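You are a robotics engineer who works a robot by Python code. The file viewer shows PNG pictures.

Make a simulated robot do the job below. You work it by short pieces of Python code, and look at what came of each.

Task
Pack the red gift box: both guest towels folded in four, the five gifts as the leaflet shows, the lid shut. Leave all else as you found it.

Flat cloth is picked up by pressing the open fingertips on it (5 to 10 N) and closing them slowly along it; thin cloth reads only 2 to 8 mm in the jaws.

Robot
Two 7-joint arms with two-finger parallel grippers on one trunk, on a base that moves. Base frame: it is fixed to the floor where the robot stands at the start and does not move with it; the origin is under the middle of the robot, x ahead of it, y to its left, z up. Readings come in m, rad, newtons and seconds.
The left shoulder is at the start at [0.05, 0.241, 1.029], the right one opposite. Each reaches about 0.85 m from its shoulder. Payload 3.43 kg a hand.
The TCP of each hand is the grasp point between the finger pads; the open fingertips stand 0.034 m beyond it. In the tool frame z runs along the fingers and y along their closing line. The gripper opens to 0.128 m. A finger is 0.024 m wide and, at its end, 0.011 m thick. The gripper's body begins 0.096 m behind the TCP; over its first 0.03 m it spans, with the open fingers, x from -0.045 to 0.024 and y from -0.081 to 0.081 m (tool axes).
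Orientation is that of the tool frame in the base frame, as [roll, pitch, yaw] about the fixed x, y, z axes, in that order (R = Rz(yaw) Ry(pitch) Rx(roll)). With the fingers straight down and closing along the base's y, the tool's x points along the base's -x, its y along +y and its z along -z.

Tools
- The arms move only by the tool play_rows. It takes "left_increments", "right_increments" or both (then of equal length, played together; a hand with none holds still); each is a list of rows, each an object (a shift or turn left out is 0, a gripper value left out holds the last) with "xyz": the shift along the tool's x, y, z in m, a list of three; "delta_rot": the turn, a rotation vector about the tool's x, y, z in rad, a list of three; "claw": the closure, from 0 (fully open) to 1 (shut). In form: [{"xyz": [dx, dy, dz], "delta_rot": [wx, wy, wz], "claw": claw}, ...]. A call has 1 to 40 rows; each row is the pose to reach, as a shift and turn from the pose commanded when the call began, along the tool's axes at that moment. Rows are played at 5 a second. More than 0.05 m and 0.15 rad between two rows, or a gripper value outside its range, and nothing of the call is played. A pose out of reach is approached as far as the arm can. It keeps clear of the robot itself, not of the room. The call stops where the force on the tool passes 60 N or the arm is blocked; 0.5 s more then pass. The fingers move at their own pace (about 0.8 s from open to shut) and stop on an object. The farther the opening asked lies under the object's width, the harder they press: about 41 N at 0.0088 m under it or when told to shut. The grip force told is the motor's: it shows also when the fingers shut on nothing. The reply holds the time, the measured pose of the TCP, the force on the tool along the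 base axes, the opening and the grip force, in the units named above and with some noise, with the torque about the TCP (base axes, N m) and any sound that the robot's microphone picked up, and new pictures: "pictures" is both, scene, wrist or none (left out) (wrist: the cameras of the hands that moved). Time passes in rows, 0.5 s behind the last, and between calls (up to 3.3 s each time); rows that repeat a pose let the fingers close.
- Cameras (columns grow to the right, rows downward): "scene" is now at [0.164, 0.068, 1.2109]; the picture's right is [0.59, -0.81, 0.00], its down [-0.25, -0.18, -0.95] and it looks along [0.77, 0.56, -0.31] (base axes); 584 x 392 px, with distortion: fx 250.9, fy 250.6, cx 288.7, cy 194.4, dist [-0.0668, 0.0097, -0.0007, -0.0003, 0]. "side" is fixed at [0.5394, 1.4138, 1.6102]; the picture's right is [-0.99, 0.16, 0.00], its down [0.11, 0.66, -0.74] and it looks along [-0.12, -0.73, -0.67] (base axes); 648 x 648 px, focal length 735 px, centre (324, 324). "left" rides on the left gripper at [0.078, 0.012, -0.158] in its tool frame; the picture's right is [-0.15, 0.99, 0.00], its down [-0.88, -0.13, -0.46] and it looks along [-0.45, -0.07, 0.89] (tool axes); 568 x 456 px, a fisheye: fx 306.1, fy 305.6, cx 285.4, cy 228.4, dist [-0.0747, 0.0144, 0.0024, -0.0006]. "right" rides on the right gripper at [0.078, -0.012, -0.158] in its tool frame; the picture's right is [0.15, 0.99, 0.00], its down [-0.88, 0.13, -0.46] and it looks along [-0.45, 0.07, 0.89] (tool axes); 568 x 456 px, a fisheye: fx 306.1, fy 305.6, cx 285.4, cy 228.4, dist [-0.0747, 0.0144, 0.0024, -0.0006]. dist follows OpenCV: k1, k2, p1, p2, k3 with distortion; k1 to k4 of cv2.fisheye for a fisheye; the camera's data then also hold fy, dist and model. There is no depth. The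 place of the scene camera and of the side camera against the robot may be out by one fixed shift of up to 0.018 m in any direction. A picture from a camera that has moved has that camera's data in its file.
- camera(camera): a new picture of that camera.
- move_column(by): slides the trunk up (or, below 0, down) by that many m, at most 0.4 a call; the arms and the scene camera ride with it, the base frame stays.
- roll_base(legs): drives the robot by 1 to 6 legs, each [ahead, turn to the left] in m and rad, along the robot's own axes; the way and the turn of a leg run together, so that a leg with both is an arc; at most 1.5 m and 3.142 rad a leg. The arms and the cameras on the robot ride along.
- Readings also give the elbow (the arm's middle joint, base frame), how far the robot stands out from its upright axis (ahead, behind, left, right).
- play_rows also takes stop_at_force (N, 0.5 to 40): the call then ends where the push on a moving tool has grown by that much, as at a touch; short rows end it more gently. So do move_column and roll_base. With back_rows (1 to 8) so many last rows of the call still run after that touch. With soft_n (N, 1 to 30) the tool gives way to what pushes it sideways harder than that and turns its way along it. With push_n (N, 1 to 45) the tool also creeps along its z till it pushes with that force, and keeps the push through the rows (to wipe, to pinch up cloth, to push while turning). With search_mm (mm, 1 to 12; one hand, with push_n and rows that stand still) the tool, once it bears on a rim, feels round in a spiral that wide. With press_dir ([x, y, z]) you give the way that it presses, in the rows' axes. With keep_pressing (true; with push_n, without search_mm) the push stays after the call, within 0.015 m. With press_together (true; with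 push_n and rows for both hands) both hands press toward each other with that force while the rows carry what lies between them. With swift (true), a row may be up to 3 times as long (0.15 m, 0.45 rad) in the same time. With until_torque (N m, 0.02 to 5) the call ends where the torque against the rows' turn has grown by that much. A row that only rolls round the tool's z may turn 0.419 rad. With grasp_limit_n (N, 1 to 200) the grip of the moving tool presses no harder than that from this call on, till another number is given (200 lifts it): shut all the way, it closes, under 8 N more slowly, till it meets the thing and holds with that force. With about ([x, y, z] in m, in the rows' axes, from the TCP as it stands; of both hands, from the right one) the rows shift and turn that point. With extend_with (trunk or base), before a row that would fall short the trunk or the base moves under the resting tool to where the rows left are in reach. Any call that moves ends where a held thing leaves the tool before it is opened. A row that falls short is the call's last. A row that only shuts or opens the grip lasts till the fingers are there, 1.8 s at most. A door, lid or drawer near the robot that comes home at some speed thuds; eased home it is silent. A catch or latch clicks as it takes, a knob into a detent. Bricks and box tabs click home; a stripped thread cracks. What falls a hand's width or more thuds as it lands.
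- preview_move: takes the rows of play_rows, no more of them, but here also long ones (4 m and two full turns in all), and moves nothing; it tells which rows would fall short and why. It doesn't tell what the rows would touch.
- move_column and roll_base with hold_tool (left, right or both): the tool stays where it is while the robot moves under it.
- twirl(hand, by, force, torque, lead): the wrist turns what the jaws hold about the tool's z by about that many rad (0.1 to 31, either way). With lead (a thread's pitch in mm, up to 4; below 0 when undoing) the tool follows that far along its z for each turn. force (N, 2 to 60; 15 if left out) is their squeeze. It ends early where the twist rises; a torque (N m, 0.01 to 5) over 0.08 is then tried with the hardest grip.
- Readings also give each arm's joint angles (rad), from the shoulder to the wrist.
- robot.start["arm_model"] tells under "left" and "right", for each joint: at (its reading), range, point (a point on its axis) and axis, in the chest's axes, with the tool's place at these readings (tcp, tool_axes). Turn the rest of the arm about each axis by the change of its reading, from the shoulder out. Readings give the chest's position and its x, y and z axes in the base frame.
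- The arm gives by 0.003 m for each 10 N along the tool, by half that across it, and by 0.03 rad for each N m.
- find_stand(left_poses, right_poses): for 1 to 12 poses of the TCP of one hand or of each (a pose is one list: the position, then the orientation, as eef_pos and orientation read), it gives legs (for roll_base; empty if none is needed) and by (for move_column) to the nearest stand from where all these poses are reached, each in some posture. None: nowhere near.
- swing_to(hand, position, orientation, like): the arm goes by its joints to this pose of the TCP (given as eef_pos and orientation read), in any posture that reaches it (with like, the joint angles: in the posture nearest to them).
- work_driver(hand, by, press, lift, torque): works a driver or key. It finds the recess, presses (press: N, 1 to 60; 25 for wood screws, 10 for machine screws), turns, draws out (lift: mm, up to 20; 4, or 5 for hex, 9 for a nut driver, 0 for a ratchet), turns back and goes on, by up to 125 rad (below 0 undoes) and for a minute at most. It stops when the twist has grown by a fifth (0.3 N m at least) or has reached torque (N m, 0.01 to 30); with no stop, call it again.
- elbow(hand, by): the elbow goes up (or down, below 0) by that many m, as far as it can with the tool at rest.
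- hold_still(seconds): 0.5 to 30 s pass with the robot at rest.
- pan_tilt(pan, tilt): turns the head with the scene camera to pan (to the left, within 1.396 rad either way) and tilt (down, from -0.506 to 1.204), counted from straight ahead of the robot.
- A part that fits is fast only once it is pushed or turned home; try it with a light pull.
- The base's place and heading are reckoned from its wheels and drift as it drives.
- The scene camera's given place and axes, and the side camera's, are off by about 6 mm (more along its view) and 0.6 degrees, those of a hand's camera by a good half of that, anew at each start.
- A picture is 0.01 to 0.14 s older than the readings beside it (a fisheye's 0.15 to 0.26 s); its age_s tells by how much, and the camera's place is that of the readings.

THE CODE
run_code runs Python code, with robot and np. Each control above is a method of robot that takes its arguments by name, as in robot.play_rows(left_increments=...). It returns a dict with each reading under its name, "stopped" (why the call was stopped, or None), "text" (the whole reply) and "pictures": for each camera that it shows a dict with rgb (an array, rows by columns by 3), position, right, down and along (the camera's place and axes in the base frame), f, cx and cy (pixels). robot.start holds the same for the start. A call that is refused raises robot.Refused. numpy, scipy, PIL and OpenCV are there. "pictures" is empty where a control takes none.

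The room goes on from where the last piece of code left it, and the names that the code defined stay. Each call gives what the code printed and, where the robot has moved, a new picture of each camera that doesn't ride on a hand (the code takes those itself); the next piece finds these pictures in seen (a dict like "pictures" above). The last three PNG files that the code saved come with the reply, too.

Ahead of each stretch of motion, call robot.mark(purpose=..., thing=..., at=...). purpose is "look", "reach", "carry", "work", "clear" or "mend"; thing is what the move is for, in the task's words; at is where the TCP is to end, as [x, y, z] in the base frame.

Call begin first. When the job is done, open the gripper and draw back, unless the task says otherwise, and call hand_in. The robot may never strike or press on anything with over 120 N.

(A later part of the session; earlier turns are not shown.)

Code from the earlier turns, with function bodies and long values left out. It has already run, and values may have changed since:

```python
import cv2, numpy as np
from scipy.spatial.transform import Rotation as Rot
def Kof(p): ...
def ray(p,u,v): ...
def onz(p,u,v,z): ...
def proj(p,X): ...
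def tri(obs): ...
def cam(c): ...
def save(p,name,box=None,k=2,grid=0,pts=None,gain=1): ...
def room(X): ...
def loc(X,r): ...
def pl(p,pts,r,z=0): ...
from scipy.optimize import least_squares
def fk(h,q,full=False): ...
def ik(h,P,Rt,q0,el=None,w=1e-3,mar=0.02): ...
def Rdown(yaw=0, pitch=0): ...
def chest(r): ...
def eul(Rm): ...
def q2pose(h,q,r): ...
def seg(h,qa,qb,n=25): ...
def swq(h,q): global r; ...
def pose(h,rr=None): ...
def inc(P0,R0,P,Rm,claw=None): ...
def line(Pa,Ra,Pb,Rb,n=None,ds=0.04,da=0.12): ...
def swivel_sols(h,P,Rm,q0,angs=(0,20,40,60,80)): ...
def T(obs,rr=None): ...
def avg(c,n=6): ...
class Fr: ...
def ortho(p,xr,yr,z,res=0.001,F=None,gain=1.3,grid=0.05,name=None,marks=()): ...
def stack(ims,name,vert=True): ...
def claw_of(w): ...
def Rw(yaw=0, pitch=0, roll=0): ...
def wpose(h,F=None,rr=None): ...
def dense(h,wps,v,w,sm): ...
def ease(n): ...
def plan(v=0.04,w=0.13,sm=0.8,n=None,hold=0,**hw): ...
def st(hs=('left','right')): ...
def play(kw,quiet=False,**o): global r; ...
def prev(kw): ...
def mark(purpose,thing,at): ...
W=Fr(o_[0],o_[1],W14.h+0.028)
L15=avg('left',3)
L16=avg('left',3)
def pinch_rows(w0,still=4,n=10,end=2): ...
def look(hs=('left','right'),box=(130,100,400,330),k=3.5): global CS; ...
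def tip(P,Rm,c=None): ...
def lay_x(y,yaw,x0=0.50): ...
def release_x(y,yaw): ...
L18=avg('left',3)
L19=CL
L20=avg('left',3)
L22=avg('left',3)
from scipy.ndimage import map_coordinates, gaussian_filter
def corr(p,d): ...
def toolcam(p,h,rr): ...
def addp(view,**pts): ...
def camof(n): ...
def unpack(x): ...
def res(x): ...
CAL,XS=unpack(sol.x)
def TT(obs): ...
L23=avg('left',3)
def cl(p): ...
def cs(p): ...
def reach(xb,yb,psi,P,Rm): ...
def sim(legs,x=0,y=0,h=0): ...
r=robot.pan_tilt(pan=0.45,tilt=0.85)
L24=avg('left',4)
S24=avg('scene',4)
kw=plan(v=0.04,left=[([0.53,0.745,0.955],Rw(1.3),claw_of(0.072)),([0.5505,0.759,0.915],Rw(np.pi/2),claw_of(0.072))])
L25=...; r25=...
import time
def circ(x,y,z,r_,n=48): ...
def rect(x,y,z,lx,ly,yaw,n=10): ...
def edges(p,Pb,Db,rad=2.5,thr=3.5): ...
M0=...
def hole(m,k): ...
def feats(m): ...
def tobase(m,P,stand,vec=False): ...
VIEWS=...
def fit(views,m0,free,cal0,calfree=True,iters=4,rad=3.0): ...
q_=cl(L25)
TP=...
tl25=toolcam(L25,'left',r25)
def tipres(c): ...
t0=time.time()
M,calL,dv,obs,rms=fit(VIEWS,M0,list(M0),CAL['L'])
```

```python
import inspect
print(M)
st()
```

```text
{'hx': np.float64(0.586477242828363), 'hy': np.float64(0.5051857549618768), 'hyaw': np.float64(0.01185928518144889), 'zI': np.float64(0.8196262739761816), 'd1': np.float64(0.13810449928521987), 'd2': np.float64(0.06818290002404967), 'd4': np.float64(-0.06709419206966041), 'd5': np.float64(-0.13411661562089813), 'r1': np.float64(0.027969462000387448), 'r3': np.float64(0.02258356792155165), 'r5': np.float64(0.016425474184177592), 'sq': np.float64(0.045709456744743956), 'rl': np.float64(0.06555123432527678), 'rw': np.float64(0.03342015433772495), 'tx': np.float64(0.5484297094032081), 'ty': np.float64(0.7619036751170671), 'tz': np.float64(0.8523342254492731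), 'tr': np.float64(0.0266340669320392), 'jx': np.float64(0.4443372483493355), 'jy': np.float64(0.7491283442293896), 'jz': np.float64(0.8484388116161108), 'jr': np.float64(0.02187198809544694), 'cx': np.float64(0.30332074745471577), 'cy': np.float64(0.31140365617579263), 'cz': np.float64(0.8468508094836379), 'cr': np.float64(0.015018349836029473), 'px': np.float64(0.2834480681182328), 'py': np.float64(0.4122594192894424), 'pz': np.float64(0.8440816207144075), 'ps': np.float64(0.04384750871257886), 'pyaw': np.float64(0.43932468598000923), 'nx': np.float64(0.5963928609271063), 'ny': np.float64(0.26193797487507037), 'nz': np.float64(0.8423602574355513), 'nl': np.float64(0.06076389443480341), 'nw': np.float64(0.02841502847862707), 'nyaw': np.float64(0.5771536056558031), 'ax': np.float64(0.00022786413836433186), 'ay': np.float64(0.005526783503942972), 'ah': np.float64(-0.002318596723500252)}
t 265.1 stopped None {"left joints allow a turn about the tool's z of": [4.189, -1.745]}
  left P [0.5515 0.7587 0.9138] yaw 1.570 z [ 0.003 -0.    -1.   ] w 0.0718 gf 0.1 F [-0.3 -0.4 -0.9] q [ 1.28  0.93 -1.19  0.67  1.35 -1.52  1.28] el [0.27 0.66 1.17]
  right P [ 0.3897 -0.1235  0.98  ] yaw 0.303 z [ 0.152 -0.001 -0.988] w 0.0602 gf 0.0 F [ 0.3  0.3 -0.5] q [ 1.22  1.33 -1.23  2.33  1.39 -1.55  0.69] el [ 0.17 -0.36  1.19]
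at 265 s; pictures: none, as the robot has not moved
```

```python
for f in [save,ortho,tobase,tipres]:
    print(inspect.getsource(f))
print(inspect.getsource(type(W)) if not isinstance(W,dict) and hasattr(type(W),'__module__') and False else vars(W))
print({k:(v[1],v[2]) for k,v in VIEWS.items()})
pl=avg('left',4); ps=cam('scene'); pd=cam('side')
save(pl,'l.png',k=2); save(ps,'s.png',k=2); save(pd,'d.png',k=1.5)
```

```text
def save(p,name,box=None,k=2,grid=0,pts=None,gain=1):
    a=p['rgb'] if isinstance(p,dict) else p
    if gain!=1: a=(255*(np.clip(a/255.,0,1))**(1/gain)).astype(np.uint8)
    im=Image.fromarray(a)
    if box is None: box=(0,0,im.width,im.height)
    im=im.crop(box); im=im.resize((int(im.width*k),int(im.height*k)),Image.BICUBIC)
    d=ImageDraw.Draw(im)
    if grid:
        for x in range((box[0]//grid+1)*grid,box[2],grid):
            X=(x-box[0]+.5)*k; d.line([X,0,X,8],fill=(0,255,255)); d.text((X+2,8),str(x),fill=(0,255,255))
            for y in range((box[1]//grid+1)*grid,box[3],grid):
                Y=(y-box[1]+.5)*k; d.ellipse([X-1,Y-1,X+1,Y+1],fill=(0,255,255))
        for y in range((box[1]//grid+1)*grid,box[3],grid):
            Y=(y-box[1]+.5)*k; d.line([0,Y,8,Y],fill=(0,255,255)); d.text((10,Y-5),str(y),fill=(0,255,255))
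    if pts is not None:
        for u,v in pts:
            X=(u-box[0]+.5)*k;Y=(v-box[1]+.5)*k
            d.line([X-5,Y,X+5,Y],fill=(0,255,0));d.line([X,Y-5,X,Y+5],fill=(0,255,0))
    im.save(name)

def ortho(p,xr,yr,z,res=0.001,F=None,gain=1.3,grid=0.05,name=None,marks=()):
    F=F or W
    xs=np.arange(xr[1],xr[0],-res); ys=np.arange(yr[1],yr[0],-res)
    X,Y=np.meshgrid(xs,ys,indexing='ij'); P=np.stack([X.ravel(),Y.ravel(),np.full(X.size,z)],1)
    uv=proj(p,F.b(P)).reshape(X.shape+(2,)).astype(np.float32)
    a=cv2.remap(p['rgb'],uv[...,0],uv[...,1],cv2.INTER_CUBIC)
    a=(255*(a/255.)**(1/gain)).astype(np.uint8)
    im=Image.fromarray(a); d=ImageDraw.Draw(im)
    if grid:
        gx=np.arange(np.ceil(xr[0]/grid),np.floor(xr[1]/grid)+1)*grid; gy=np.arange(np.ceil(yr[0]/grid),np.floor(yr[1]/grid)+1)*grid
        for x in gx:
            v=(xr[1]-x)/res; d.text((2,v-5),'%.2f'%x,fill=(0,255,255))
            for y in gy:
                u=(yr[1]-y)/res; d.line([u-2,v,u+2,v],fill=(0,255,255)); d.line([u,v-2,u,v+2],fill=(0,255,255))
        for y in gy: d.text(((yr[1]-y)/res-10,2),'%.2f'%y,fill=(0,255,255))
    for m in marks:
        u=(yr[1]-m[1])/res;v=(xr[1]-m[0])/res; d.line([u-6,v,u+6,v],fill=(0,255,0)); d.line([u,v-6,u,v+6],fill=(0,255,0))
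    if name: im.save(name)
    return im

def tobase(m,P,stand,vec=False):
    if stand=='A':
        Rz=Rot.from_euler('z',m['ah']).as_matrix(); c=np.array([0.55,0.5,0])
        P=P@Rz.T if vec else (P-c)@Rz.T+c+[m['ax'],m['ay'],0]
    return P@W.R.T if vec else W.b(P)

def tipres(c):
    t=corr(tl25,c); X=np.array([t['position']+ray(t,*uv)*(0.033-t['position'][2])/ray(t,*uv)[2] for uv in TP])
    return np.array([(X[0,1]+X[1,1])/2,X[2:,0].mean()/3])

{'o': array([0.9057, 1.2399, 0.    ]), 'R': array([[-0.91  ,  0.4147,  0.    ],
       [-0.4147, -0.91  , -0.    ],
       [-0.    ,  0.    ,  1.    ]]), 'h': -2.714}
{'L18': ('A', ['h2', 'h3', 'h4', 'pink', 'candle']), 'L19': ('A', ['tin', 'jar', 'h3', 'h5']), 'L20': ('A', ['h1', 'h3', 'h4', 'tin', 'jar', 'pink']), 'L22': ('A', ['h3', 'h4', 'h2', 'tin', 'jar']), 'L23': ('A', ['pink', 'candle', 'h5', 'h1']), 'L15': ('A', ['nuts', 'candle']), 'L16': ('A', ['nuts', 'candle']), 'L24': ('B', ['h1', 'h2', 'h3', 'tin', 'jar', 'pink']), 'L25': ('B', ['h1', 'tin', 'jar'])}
at 265 s; pictures: l.png, s.png, d.png
```

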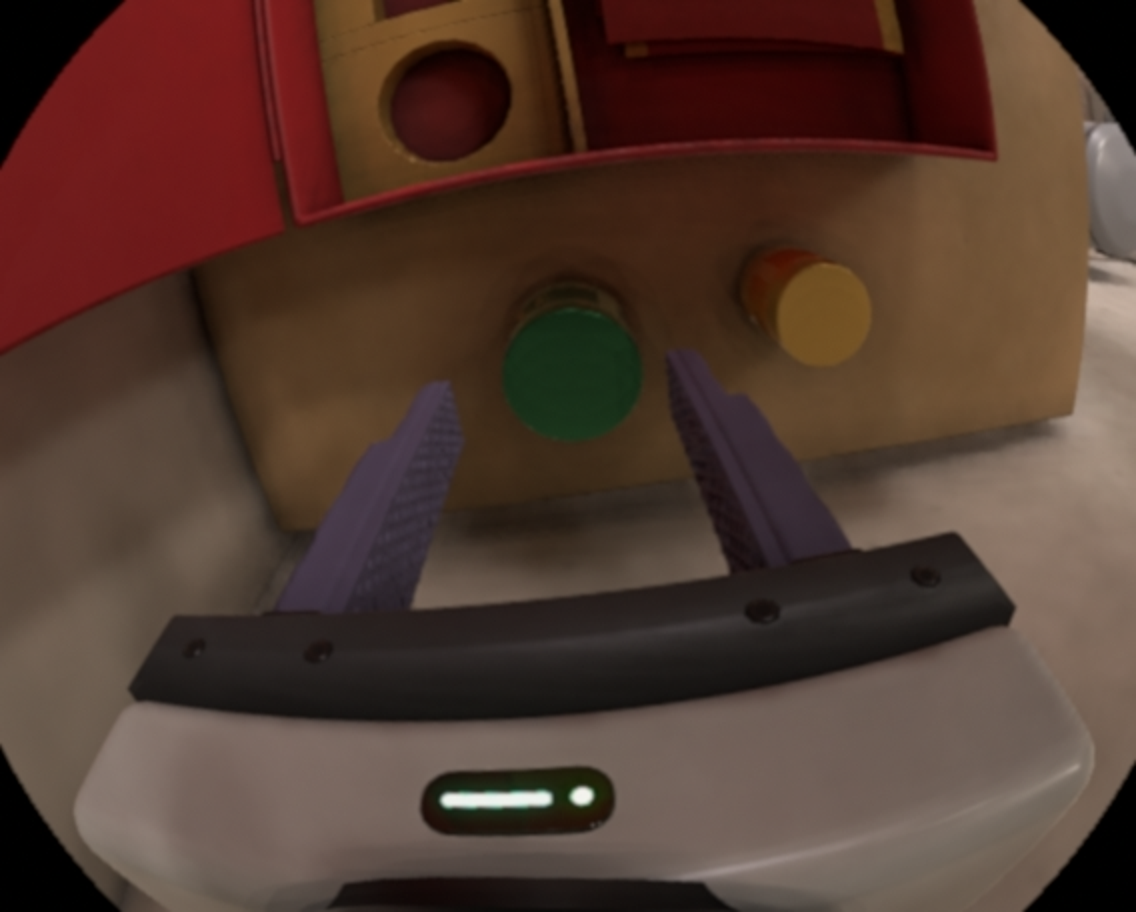

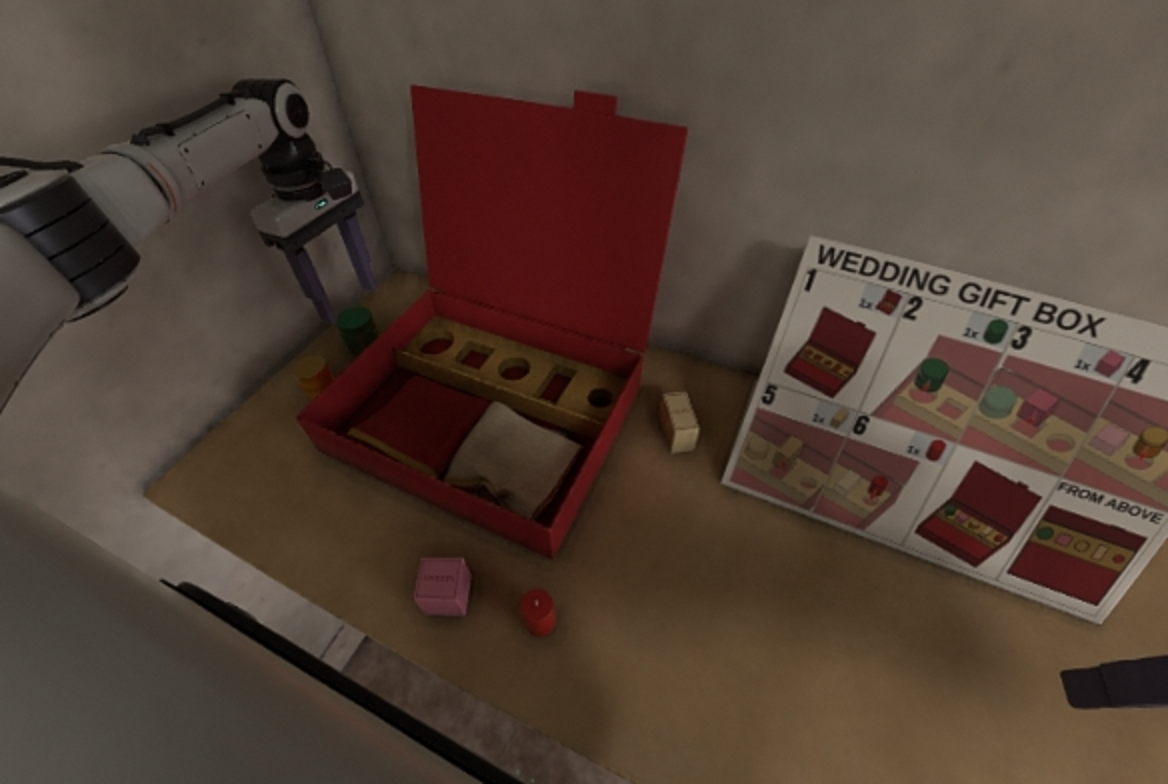

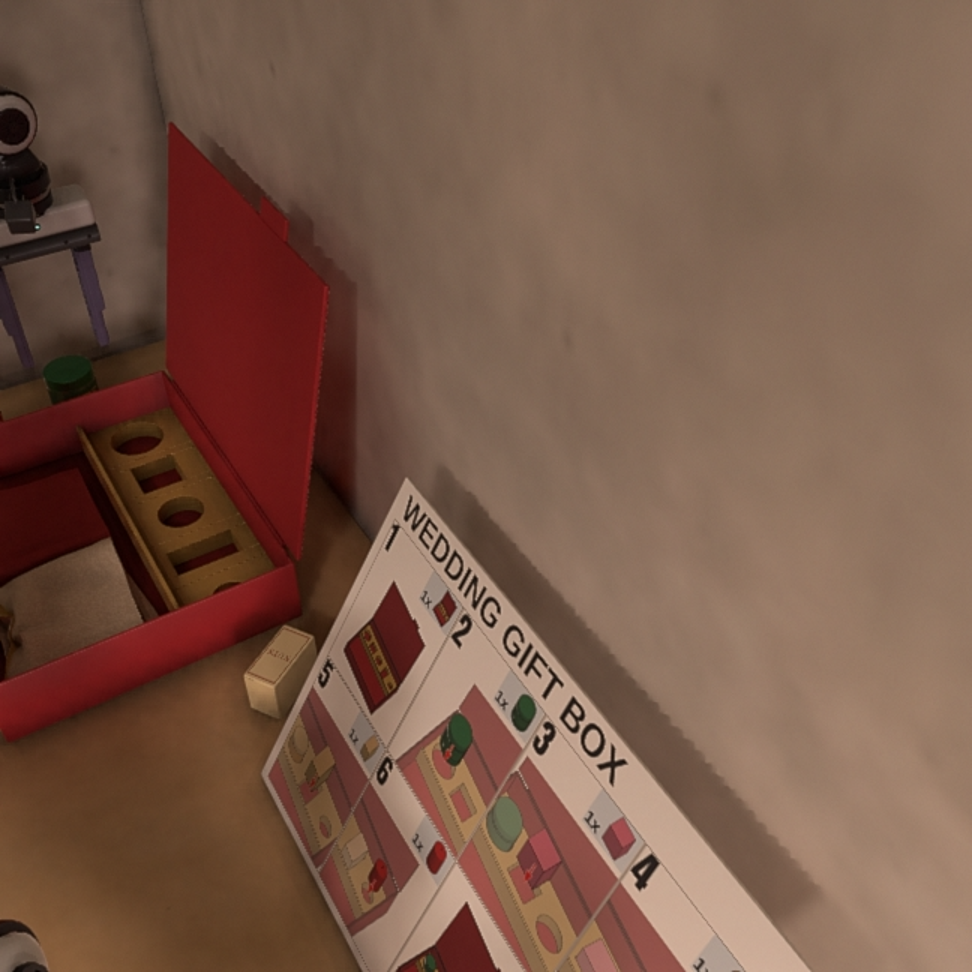

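```python
pd=avg('side',8); ps=avg('scene',10)
save(ps,'s.png',box=(350,110,584,320),k=5,gain=1.4); save(pd,'d.png',box=(150,310,560,648),k=3,gain=1.2); save(ps,'s2.png',box=(130,140,370,330),k=5,gain=1.6)
```

```text
at 265 s; pictures: s.png, d.png, s2.png
```

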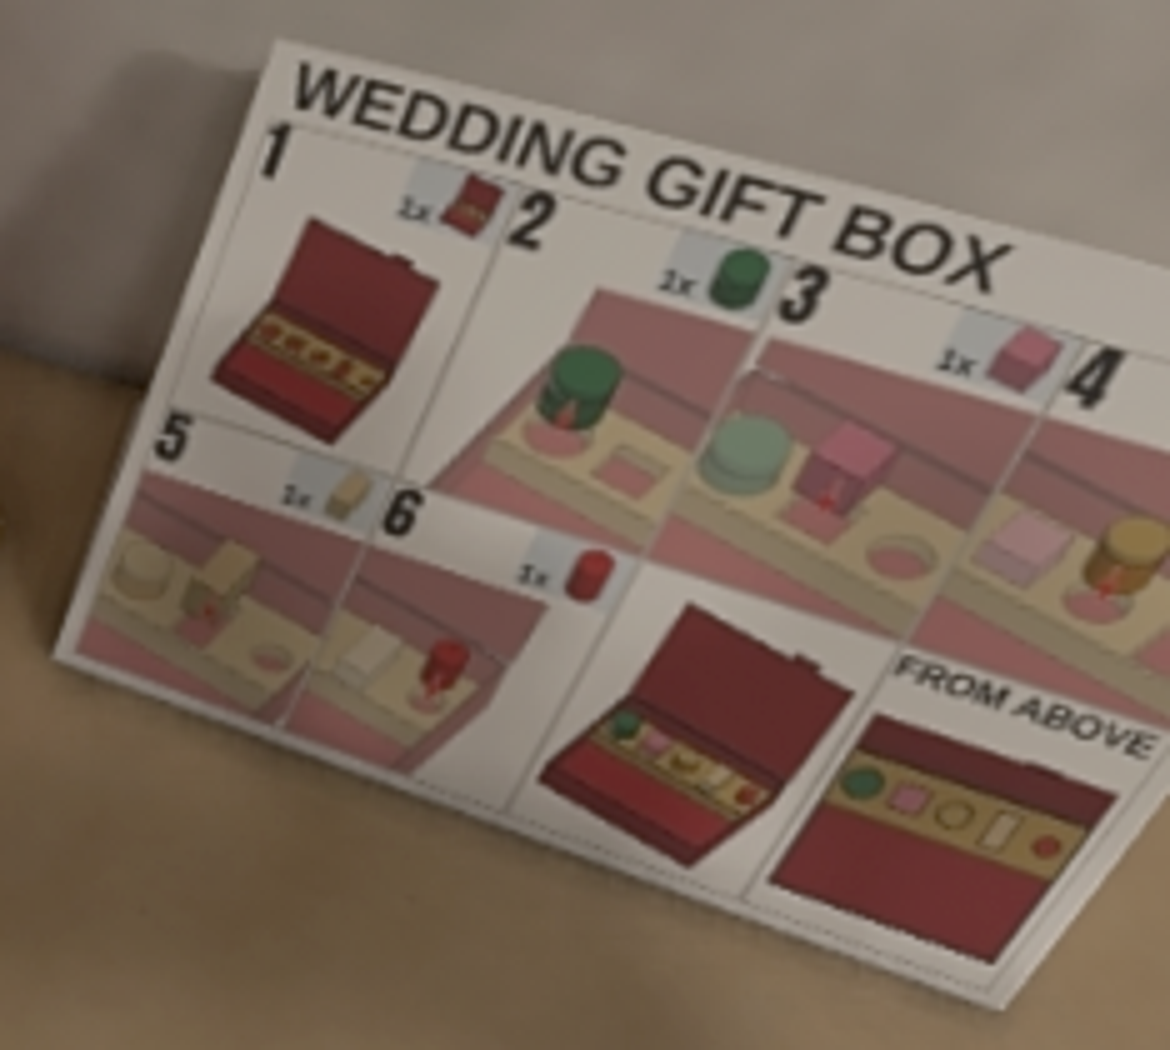

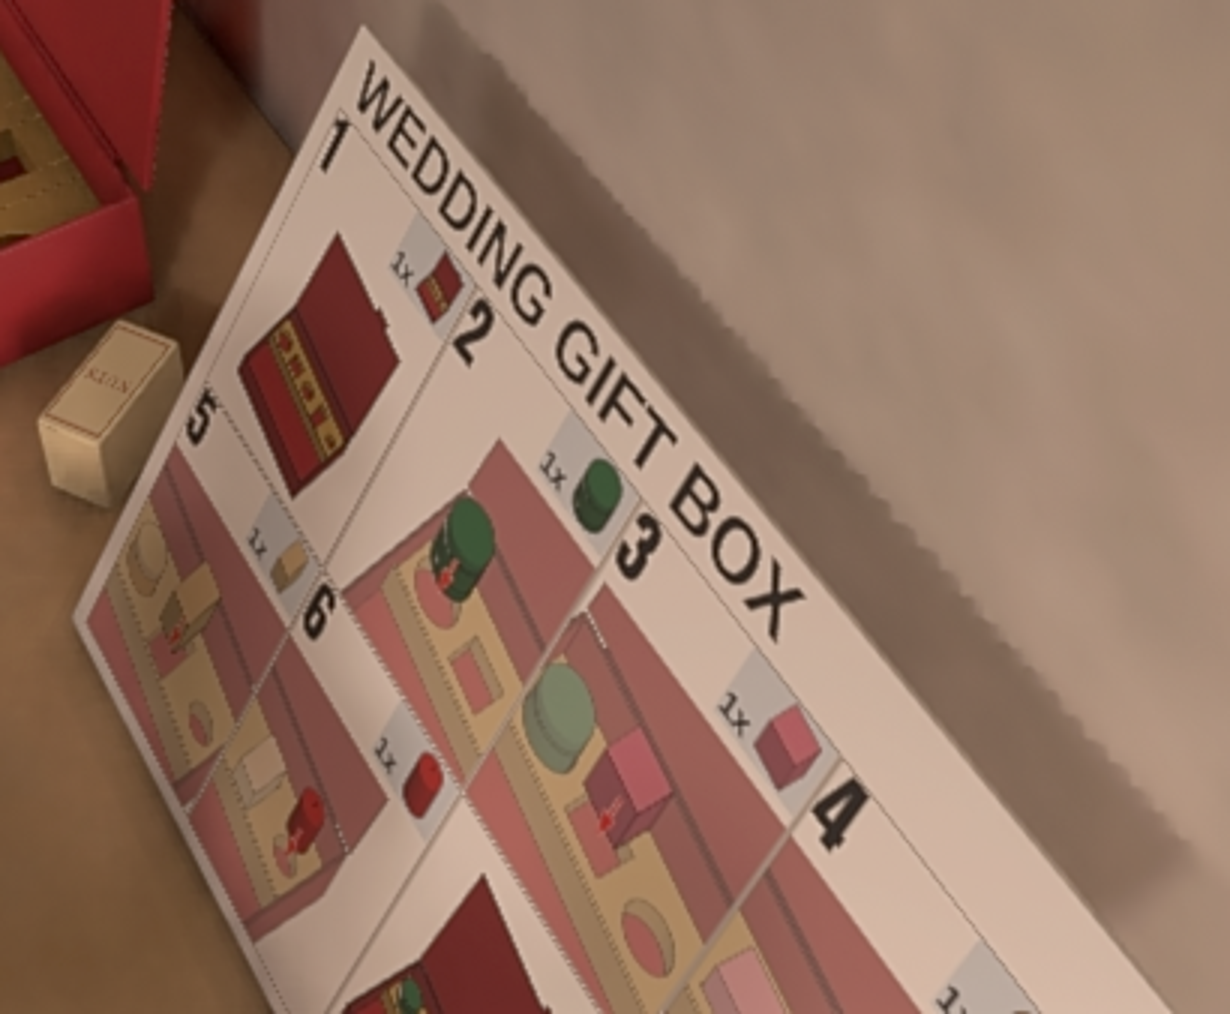

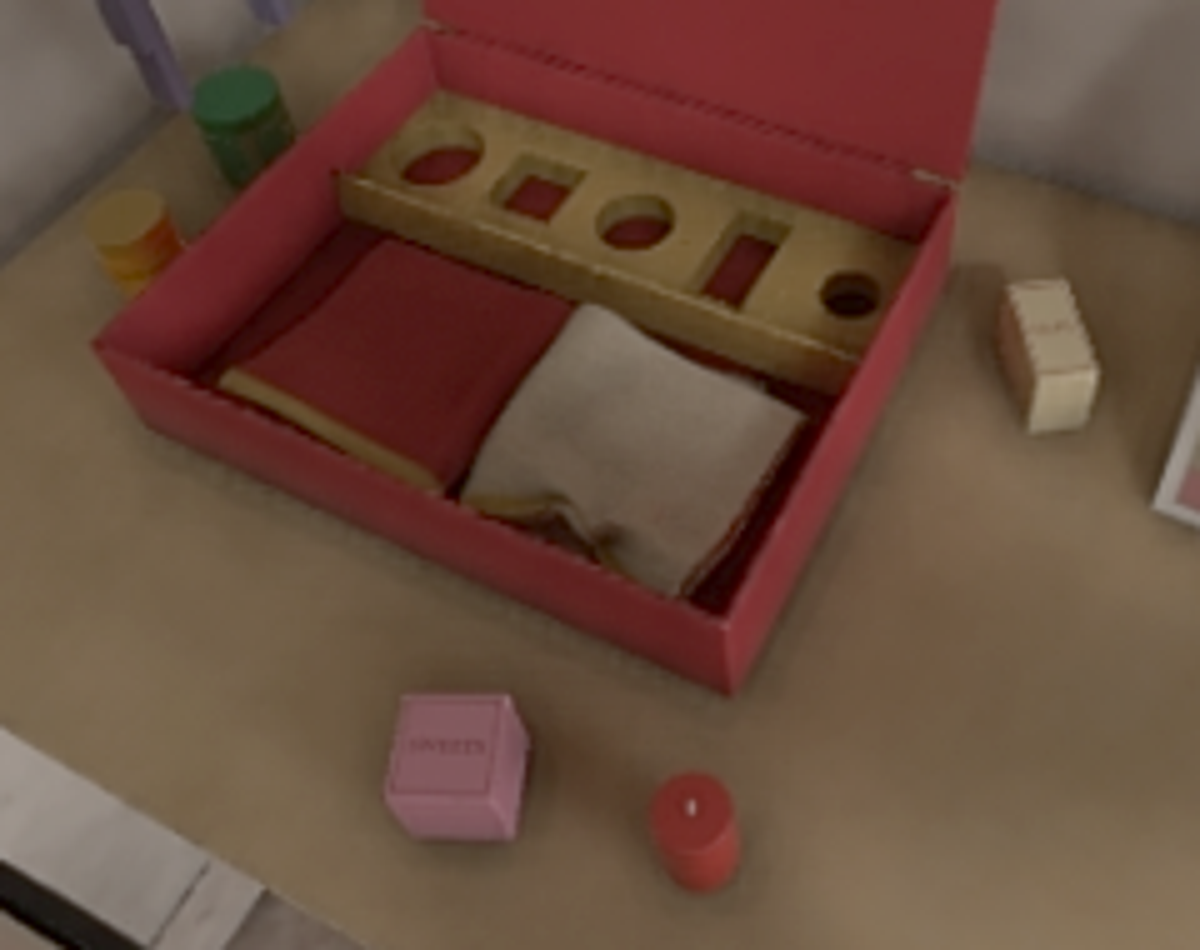

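```python
Pt=np.array([0.5484,0.7612,0.868]); Rt=Rw(np.pi/2)
mark('reach','green tin',Pt)
kw=plan(v=0.02,left=[(np.array([0.549,0.761,0.895]),Rt,None),(Pt,Rt,None)])
t=prev(kw)
if 'every' in t:
    play(kw,stop_at_force=6)
    pl=avg('left',4); VIEWS['L26']=(pl,'B',['h1','tin','jar'])
    q=corr(pl,calL); F=feats(M)
    pts=np.vstack([proj(q,W.b(F[f][0])) for f in ['tin','jar','h1']])[::4]
    save(pl,'l.png',box=(150,0,480,320),k=3.5,pts=pts,gain=1.4)
```

```text
3 rows: every row is in reach
t 267.3 stopped None {"left joints allow a turn about the tool's z of": [4.189, -1.745]}
  left P [0.549  0.7608 0.8688] yaw 1.570 z [ 0.005 -0.    -1.   ] w 0.0718 gf 0.1 F [-0.1  0.2 -0.2] q [ 1.19  0.89 -1.18  0.59  1.36 -1.43  1.23] el [0.27 0.64 1.15]
at 267 s; pictures: scene, side, l.png
```

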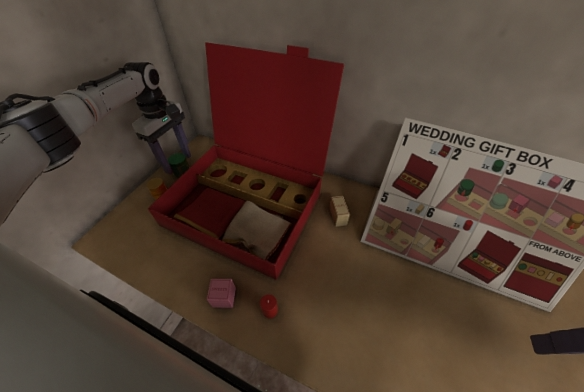

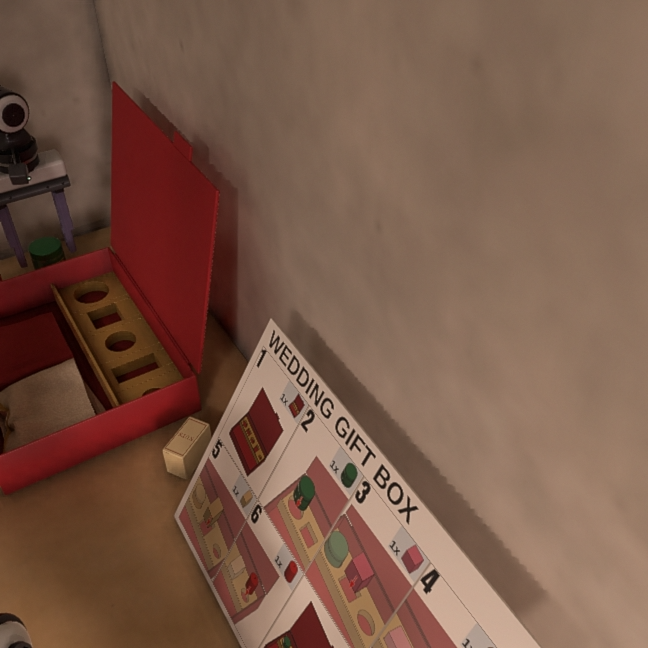

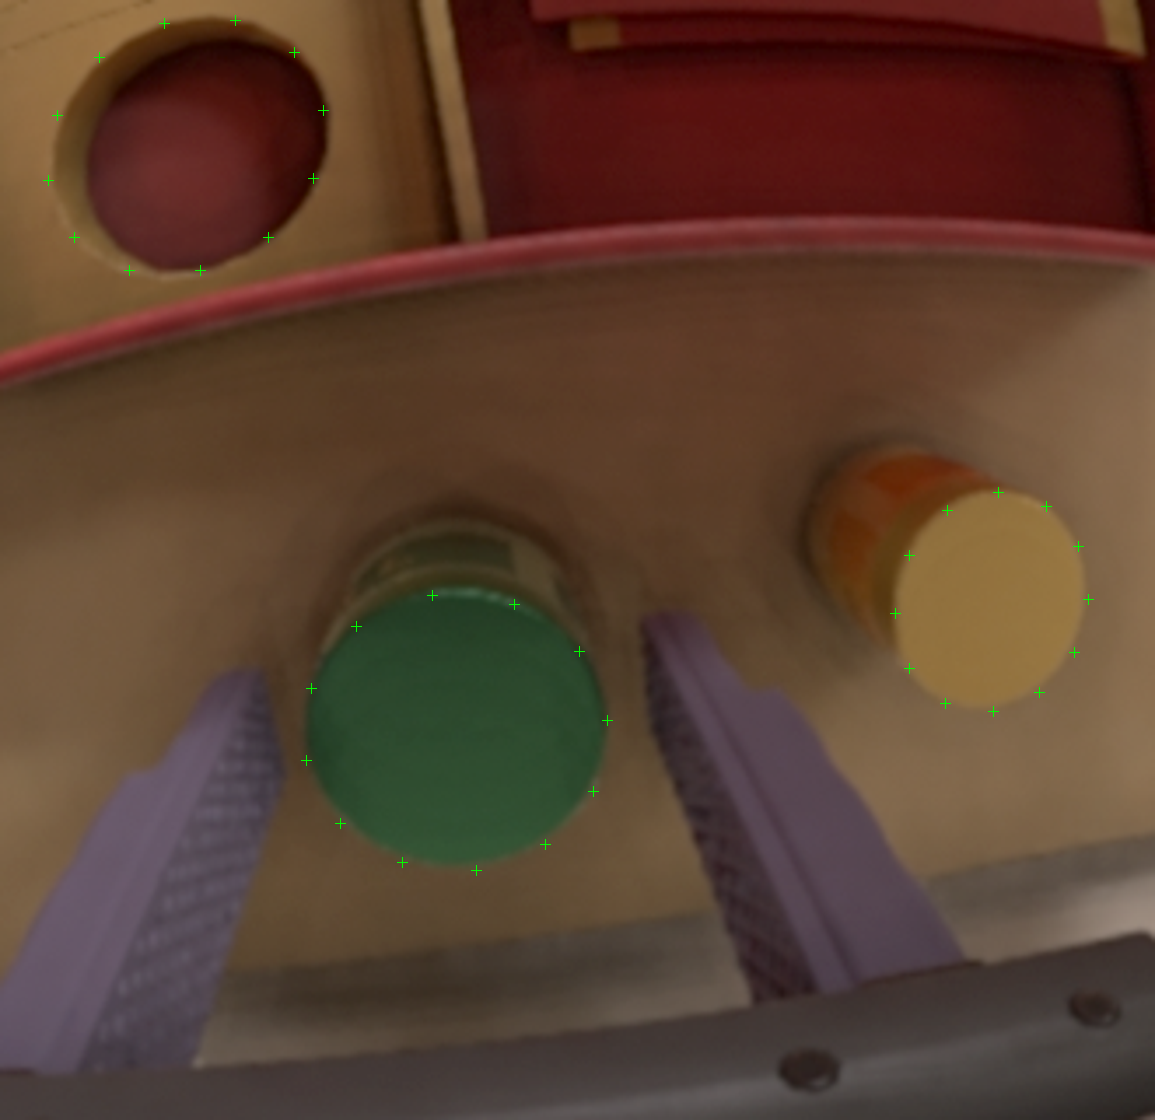

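```python
play(dict(left_increments=[{'claw':1.0}]),grasp_limit_n=15)
print(r['text'])
pl=avg('left',4); VIEWS['L27']=(pl,'B',['h1','jar'])
q=corr(pl,calL); F=feats(M)
pts=np.vstack([proj(q,W.b(F[f][0])) for f in ['tin','jar','h1']])[::4]
save(pl,'l.png',box=(150,0,480,320),k=3.5,pts=pts,gain=1.4)
```

```text
t 269.6 stopped None {'left_mean force': [0.03, -0.11, -0.25], 'right_mean force': [0.13, 0.02, 0.14], "left joints allow a turn about the tool's z of": [4.189, -1.745]}
  left P [0.5491 0.7609 0.8689] yaw 1.570 z [ 0.003 -0.    -1.   ] w 0.0531 gf 12.4 F [-0.4 -0.2  0.6] q [ 1.19  0.89 -1.18  0.58  1.36 -1.43  1.23] el [0.28 0.65 1.15]
time_s: 269.6
left_eef_pos: [0.7216, 0.3198, 0.8689]
left_orientation: [-3.139, 0.0, 1.998]
left_ft_force: [0.3, 0.4, 0.6]
left_mean force: [0.03, -0.11, -0.25]
left_wrist_torque: [0.0, -0.04, 0.01]
left_gripper_width: 0.0531
left_gripper_force: 12.4
left_joint angles: [1.194, 0.887, -1.175, 0.585, 1.36, -1.428, 1.23]
left_elbow: [0.9226, 0.5387, 1.1519]
right_eef_pos: [0.4998, 1.1907, 0.98]
right_orientation: [-3.095, 0.145, 0.731]
right_ft_force: [0.1, 0.1, 0.3]
right_mean force: [0.13, 0.02, 0.14]
right_wrist_torque: [0.02, 0.0, -0.01]
right_gripper_width: 0.0602
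right_gripper_force: 0.1
right_joint angles: [1.22, 1.33, -1.225, 2.328, 1.388, -1.546, 0.686]
right_elbow: [0.5964, 1.4982, 1.1933]
left joints allow a turn about the tool's z of: [4.189, -1.745]
trunk travel left (down, up): [-0.391, 0.01]
robot x, y, heading: [0.9509, 1.0718, -2.705]
stands out: [0.588, 0.28, 0.63, 0.602]
chest position: [0.9498, 1.0701, 1.2213]
chest axes: [[-0.9071, -0.4208, 0.0], [0.4208, -0.9071, 0.0], [0.0, 0.0, 1.0]]
head pan, tilt: [0.449, 0.85]
at 270 s; pictures: scene, side, l.png
```

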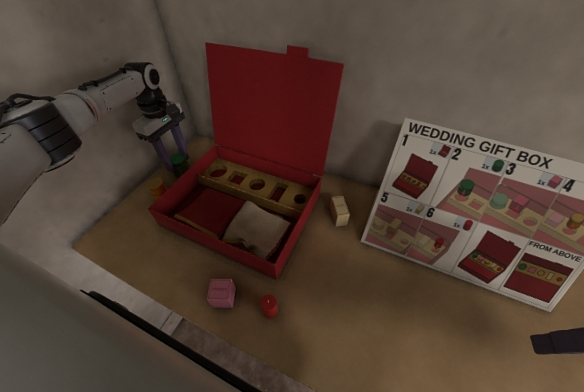

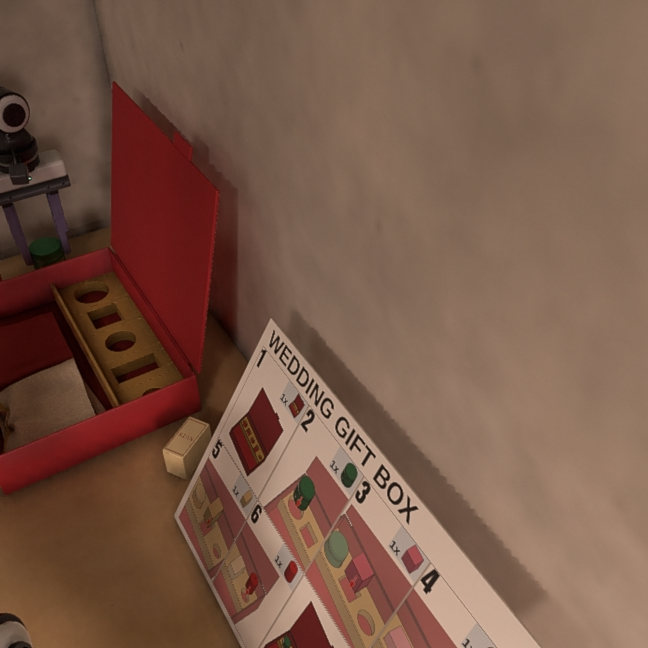

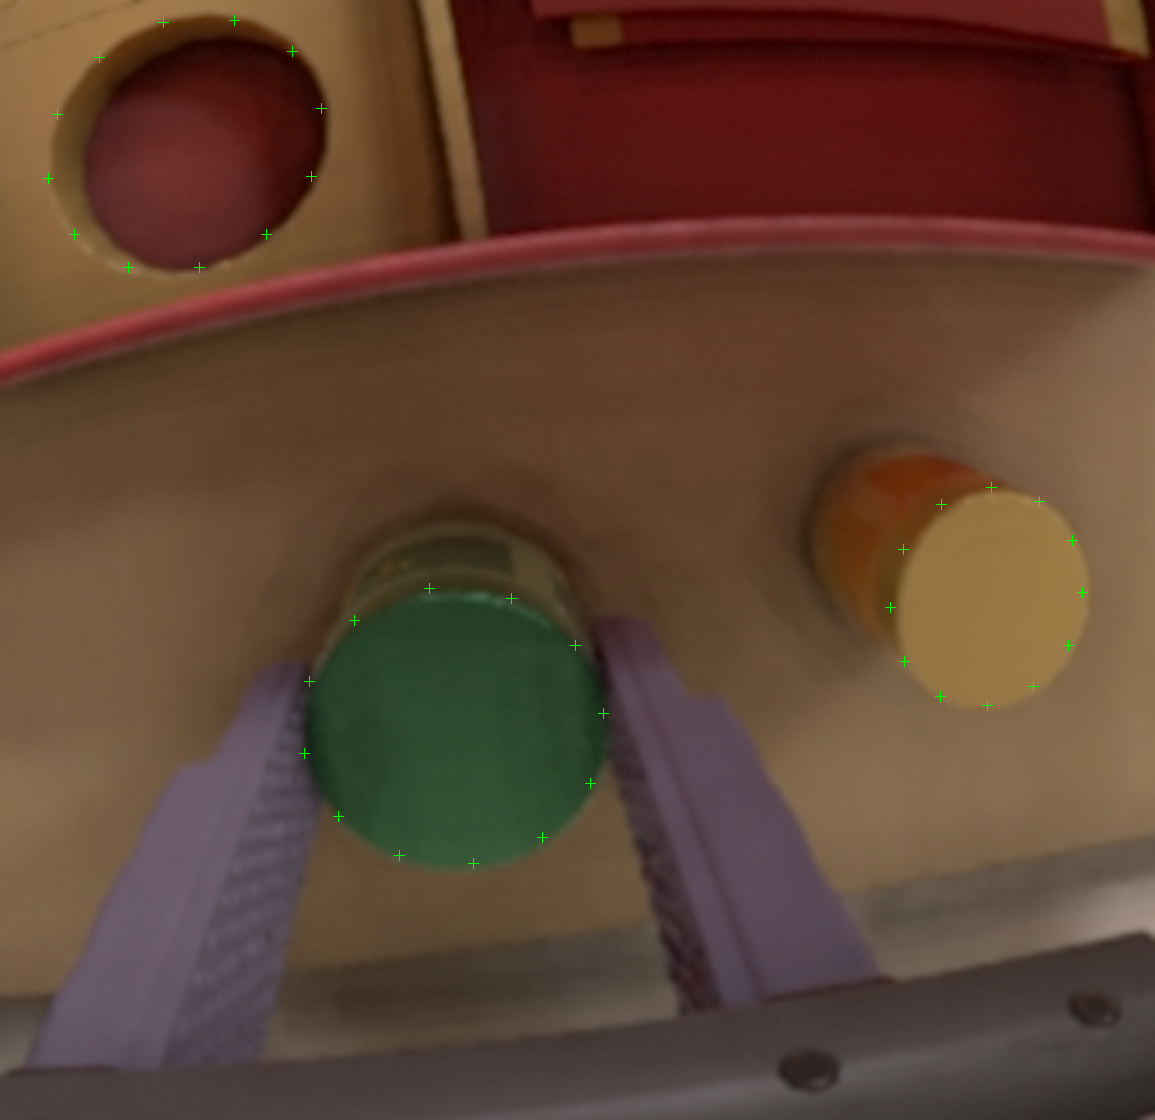

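```python
def avg(c,n=6):
    ps=[cam(c) for _ in range(n)]
    p=dict(ps[-1]); p['rgb']=np.mean([q['rgb'] for q in ps],0).round().astype(np.uint8)
    for k in ['position','right','down','along']: p[k]=np.mean([q[k] for q in ps],0)
    p['sd']=np.std([q['position'] for q in ps],0)
    return p
ps_=[cam('left') for _ in range(5)]
for p in ps_: print(p['position'],p['along'],p['right'])
rr=robot.camera(camera='left'); print([k for k in rr])
```

```text
[0.7019 0.393  1.0267] [ 0.126  -0.4369 -0.8906] [ 0.9607  0.2776 -0.0003]
[0.7019 0.393  1.0267] [ 0.126  -0.4369 -0.8906] [ 0.9607  0.2776 -0.0003]
[0.7019 0.393  1.0267] [ 0.126  -0.4369 -0.8906] [ 0.9607  0.2776 -0.0003]
[0.7019 0.393  1.0267] [ 0.126  -0.4369 -0.8906] [ 0.9607  0.2776 -0.0003]
[0.7019 0.393  1.0267] [ 0.126  -0.4369 -0.8906] [ 0.9607  0.2776 -0.0003]
['stopped', 'text', 'taken', 'pictures']
at 270 s; pictures: none, as the robot has not moved
```

```python
for n in ['L25','L26','L27']:
    p=VIEWS[n][0]; print(n,W.w(p['position']).round(4),(np.array(p['along'])@W.R).round(4),(np.array(p['right'])@W.R).round(4),p.get('age_s'))
print(wpose('left'))
free=[k for k in M]
M2,cal2,dv,obs,rms=fit(VIEWS,M,free,calL)
print(rms,cal2.round(4)); print({k:round(float(v),4) for k,v in M2.items()})
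for n in dv: print(n,(dv[n]*1000).round(2))
```

```text
L25 [0.5403 0.6833 1.0735] [ 0.0688  0.4513 -0.8897] [-0.9891  0.1467 -0.0021] 0.217
L26 [0.5366 0.6853 1.0251] [ 0.0691  0.4499 -0.8904] [-0.9892  0.146  -0.0029] 0.192
L27 [0.5367 0.6861 1.0267] [ 0.0665  0.4498 -0.8906] [-0.9893  0.1458 -0.0003] 0.184
(array([0.5491, 0.7609, 0.8689]), array([[-0.0004, -1.    ,  0.0026],
       [-1.    ,  0.0004, -0.    ],
       [-0.    , -0.0026, -1.    ]]))
0.6421710114224262 [ 0.0016  0.0012  0.0033  0.002   0.0106 -0.0039]
{'hx': 0.5861, 'hy': 0.5051, 'hyaw': 0.0113, 'zI': 0.8191, 'd1': 0.138, 'd2': 0.0682, 'd4': -0.0671, 'd5': -0.1341, 'r1': 0.0279, 'r3': 0.0226, 'r5': 0.0164, 'sq': 0.0457, 'rl': 0.0655, 'rw': 0.0334, 'tx': 0.5483, 'ty': 0.7617, 'tz': 0.8518, 'tr': 0.0266, 'jx': 0.4442, 'jy': 0.7491, 'jz': 0.8481, 'jr': 0.0218, 'cx': 0.3029, 'cy': 0.3117, 'cz': 0.8467, 'cr': 0.015, 'px': 0.2832, 'py': 0.4125, 'pz': 0.8441, 'ps': 0.0438, 'pyaw': 0.4386, 'nx': 0.5958, 'ny': 0.2619, 'nz': 0.842, 'nl': 0.0608, 'nw': 0.0284, 'nyaw': 0.5757, 'ax': 0.0004, 'ay': 0.0055, 'ah': -0.0012}
L18 [ 0.28  1.03  0.01 -0.9   1.32  1.55]
L19 [ 0.54 -0.47 -0.22  0.93  0.41  1.62]
L20 [-0.64  0.11  0.91  0.36 -0.33 -0.06]
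L22 [-0.19 -0.13  1.96  0.02 -2.49 -3.74]
L23 [ 0.05  0.53 -0.03 -0.7  -0.07  0.01]
L15 [-0.31  0.18 -0.   -0.2  -0.34 -0.26]
L16 [-0.29  0.02 -0.08  0.07 -0.17 -0.14]
L24 [ 0.43 -0.09 -0.92 -0.08  0.29  1.12]
L25 [-0.01 -0.92  0.02  0.5   0.01  0.17]
L26 [ 0.07  1.07 -1.76 -0.2   0.18 -1.09]
L27 [-0.68 -0.78  0.71  0.08 -0.23 -0.49]
at 270 s; pictures: none, as the robot has not moved
```

```python
src=inspect.getsource(fit).replace("np.r_[[0.0003]*3,[0.0007]*3]","np.r_[[0.0005]*3,[0.0012]*3]")
exec(src)
M,calL,dv,obs,rms=fit(VIEWS,M,free,calL)
print(rms,calL.round(4)); print({k:round(float(v),4) for k,v in M.items()})
H=hole(M,1); print(H)
off=np.array([M['tx'],M['ty']])-np.array([0.5491,0.7609]); off[0]=0; print(off)
Ph=np.array([H[0]-off[0],H[1]-off[1],0.905])
mark('carry','green tin',[Ph[0],Ph[1],0.872])
kw=plan(v=0.035,left=[(np.array([0.551,0.759,0.925]),Rt,None),(np.array([0.558,0.738,0.962]),Rt,None),(np.array([0.575,0.672,0.962]),Rt,None),(np.array([0.583,0.645,0.945]),Rt,None),(Ph,Rt,None)])
P0,R0=wpose('left')
for row in kw['left_increments']: print((P0+R0@row['xyz']).round(4))
prev(kw)
```

```text
0.5680043563452858 [ 0.0017  0.0013  0.0032  0.0026  0.0104 -0.0044]
{'hx': 0.586, 'hy': 0.5051, 'hyaw': 0.011, 'zI': 0.8192, 'd1': 0.138, 'd2': 0.0681, 'd4': -0.067, 'd5': -0.1341, 'r1': 0.028, 'r3': 0.0226, 'r5': 0.0164, 'sq': 0.0457, 'rl': 0.0655, 'rw': 0.0334, 'tx': 0.5482, 'ty': 0.7617, 'tz': 0.8519, 'tr': 0.0266, 'jx': 0.4442, 'jy': 0.7491, 'jz': 0.8482, 'jr': 0.0218, 'cx': 0.3028, 'cy': 0.3118, 'cz': 0.8473, 'cr': 0.0149, 'px': 0.2832, 'py': 0.4126, 'pz': 0.8444, 'ps': 0.0438, 'pyaw': 0.4382, 'nx': 0.5959, 'ny': 0.262, 'nz': 0.8417, 'nl': 0.0608, 'nw': 0.0284, 'nyaw': 0.5754, 'ax': 0.0003, 'ay': 0.0055, 'ah': -0.0007}
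[0.5845 0.6431 0.8192]
[0.     0.0008]
[0.5495 0.7604 0.8822]
[0.5506 0.759  0.9088]
[0.5539 0.7501 0.9397]
[0.5602 0.7289 0.9588]
[0.5682 0.6983 0.962 ]
[0.5765 0.6675 0.9566]
[0.5824 0.6476 0.9364]
[0.5841 0.643  0.915 ]
[0.5845 0.6423 0.905 ]
9 rows: every row is in reach
at 270 s; pictures: scene, side
```

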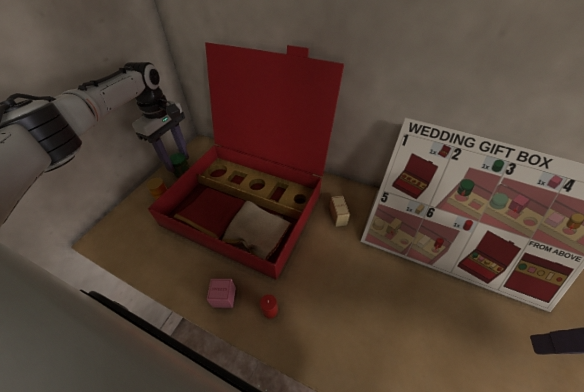

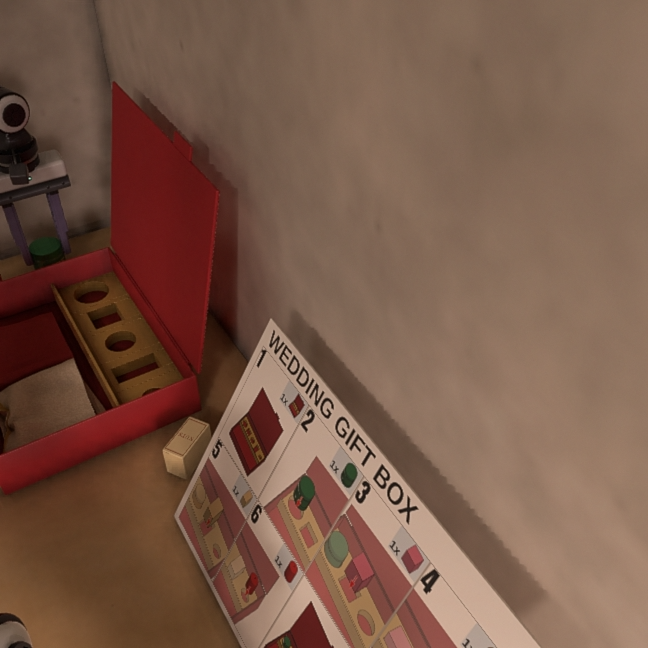

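```python
q=corr(corr(VIEWS['L27'][0],calL),dv['L27']); q2=corr(corr(VIEWS['L25'][0],calL),dv['L25'])
a=ortho(q,(0.50,0.68),(0.62,0.72),0.869,res=0.0003,grid=0.01,gain=1.5); b=ortho(q2,(0.50,0.68),(0.62,0.72),0.869,res=0.0003,grid=0.01,gain=1.5)
c=ortho(q,(0.50,0.68),(0.62,0.72),0.866,res=0.0003,grid=0.01,gain=1.5)
stack([a,b,c],'o.png',vert=False)
kw=plan(v=0.035,sm=0.6,left=[(np.array([0.551,0.759,0.925]),Rt,None),(np.array([0.558,0.738,0.963]),Rt,None),(np.array([0.575,0.665,0.966]),Rt,None),(np.array([0.582,0.641,0.958]),Rt,None),(np.array([0.584,0.641,0.93]),Rt,None),(Ph,Rt,None)])
for row in kw['left_increments']: print((P0+R0@row['xyz']).round(4))
```

```text
[0.5495 0.7605 0.8813]
[0.5504 0.7596 0.9061]
[0.5531 0.7528 0.9353]
[0.5582 0.7359 0.9582]
[0.5648 0.7086 0.9642]
[0.5719 0.6784 0.9652]
[0.5793 0.6509 0.9594]
[0.5834 0.6411 0.936 ]
[0.5843 0.6419 0.9143]
[0.5845 0.6423 0.905 ]
at 270 s; pictures: o.png
```

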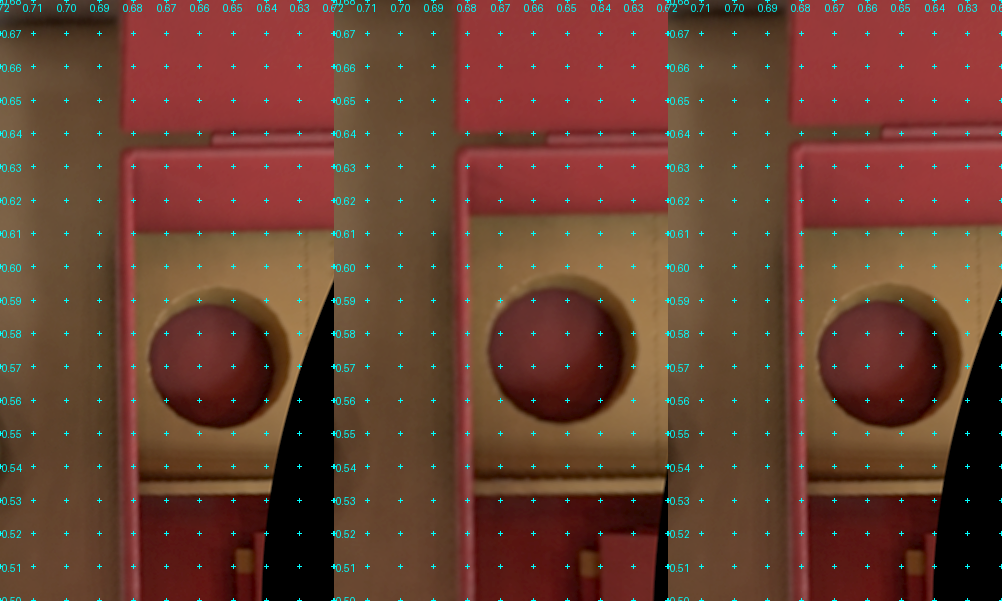

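```python
play(kw)
pl=avg('left',4); VIEWS['L28']=(pl,'B',['h1','h2'])
def overlay(pl,fs,extra=(),box=(130,0,460,320),k=3.5,name='l.png',d=None,step=3):
    q=corr(pl,calL)
    if d is not None: q=corr(q,d)
    F=feats(M); pts=np.vstack([proj(q,W.b(F[f][0])) for f in fs]+[proj(q,W.b(e)) for e in extra])[::step]
    save(pl,name,box=box,k=k,pts=pts,gain=1.4)
P,Rm=wpose('left')
overlay(pl,['h1','h2'],[circ(P[0],P[1]+0.0008,P[2]-0.017,0.0266)[0],circ(P[0],P[1]+0.0008,P[2]-0.069,0.026)[0]])
```

```text
t 272.0 stopped None {"left joints allow a turn about the tool's z of": [4.538, -1.396]}
  left P [0.5843 0.6432 0.9032] yaw 1.572 z [-0.006 -0.002 -1.   ] w 0.0531 gf 12.1 F [-0.6  0.4 -0.4] q [ 1.24  0.85 -1.2   0.94  1.33 -1.54  1.61] el [0.29 0.64 1.16]
at 272 s; pictures: scene, side, l.png
```

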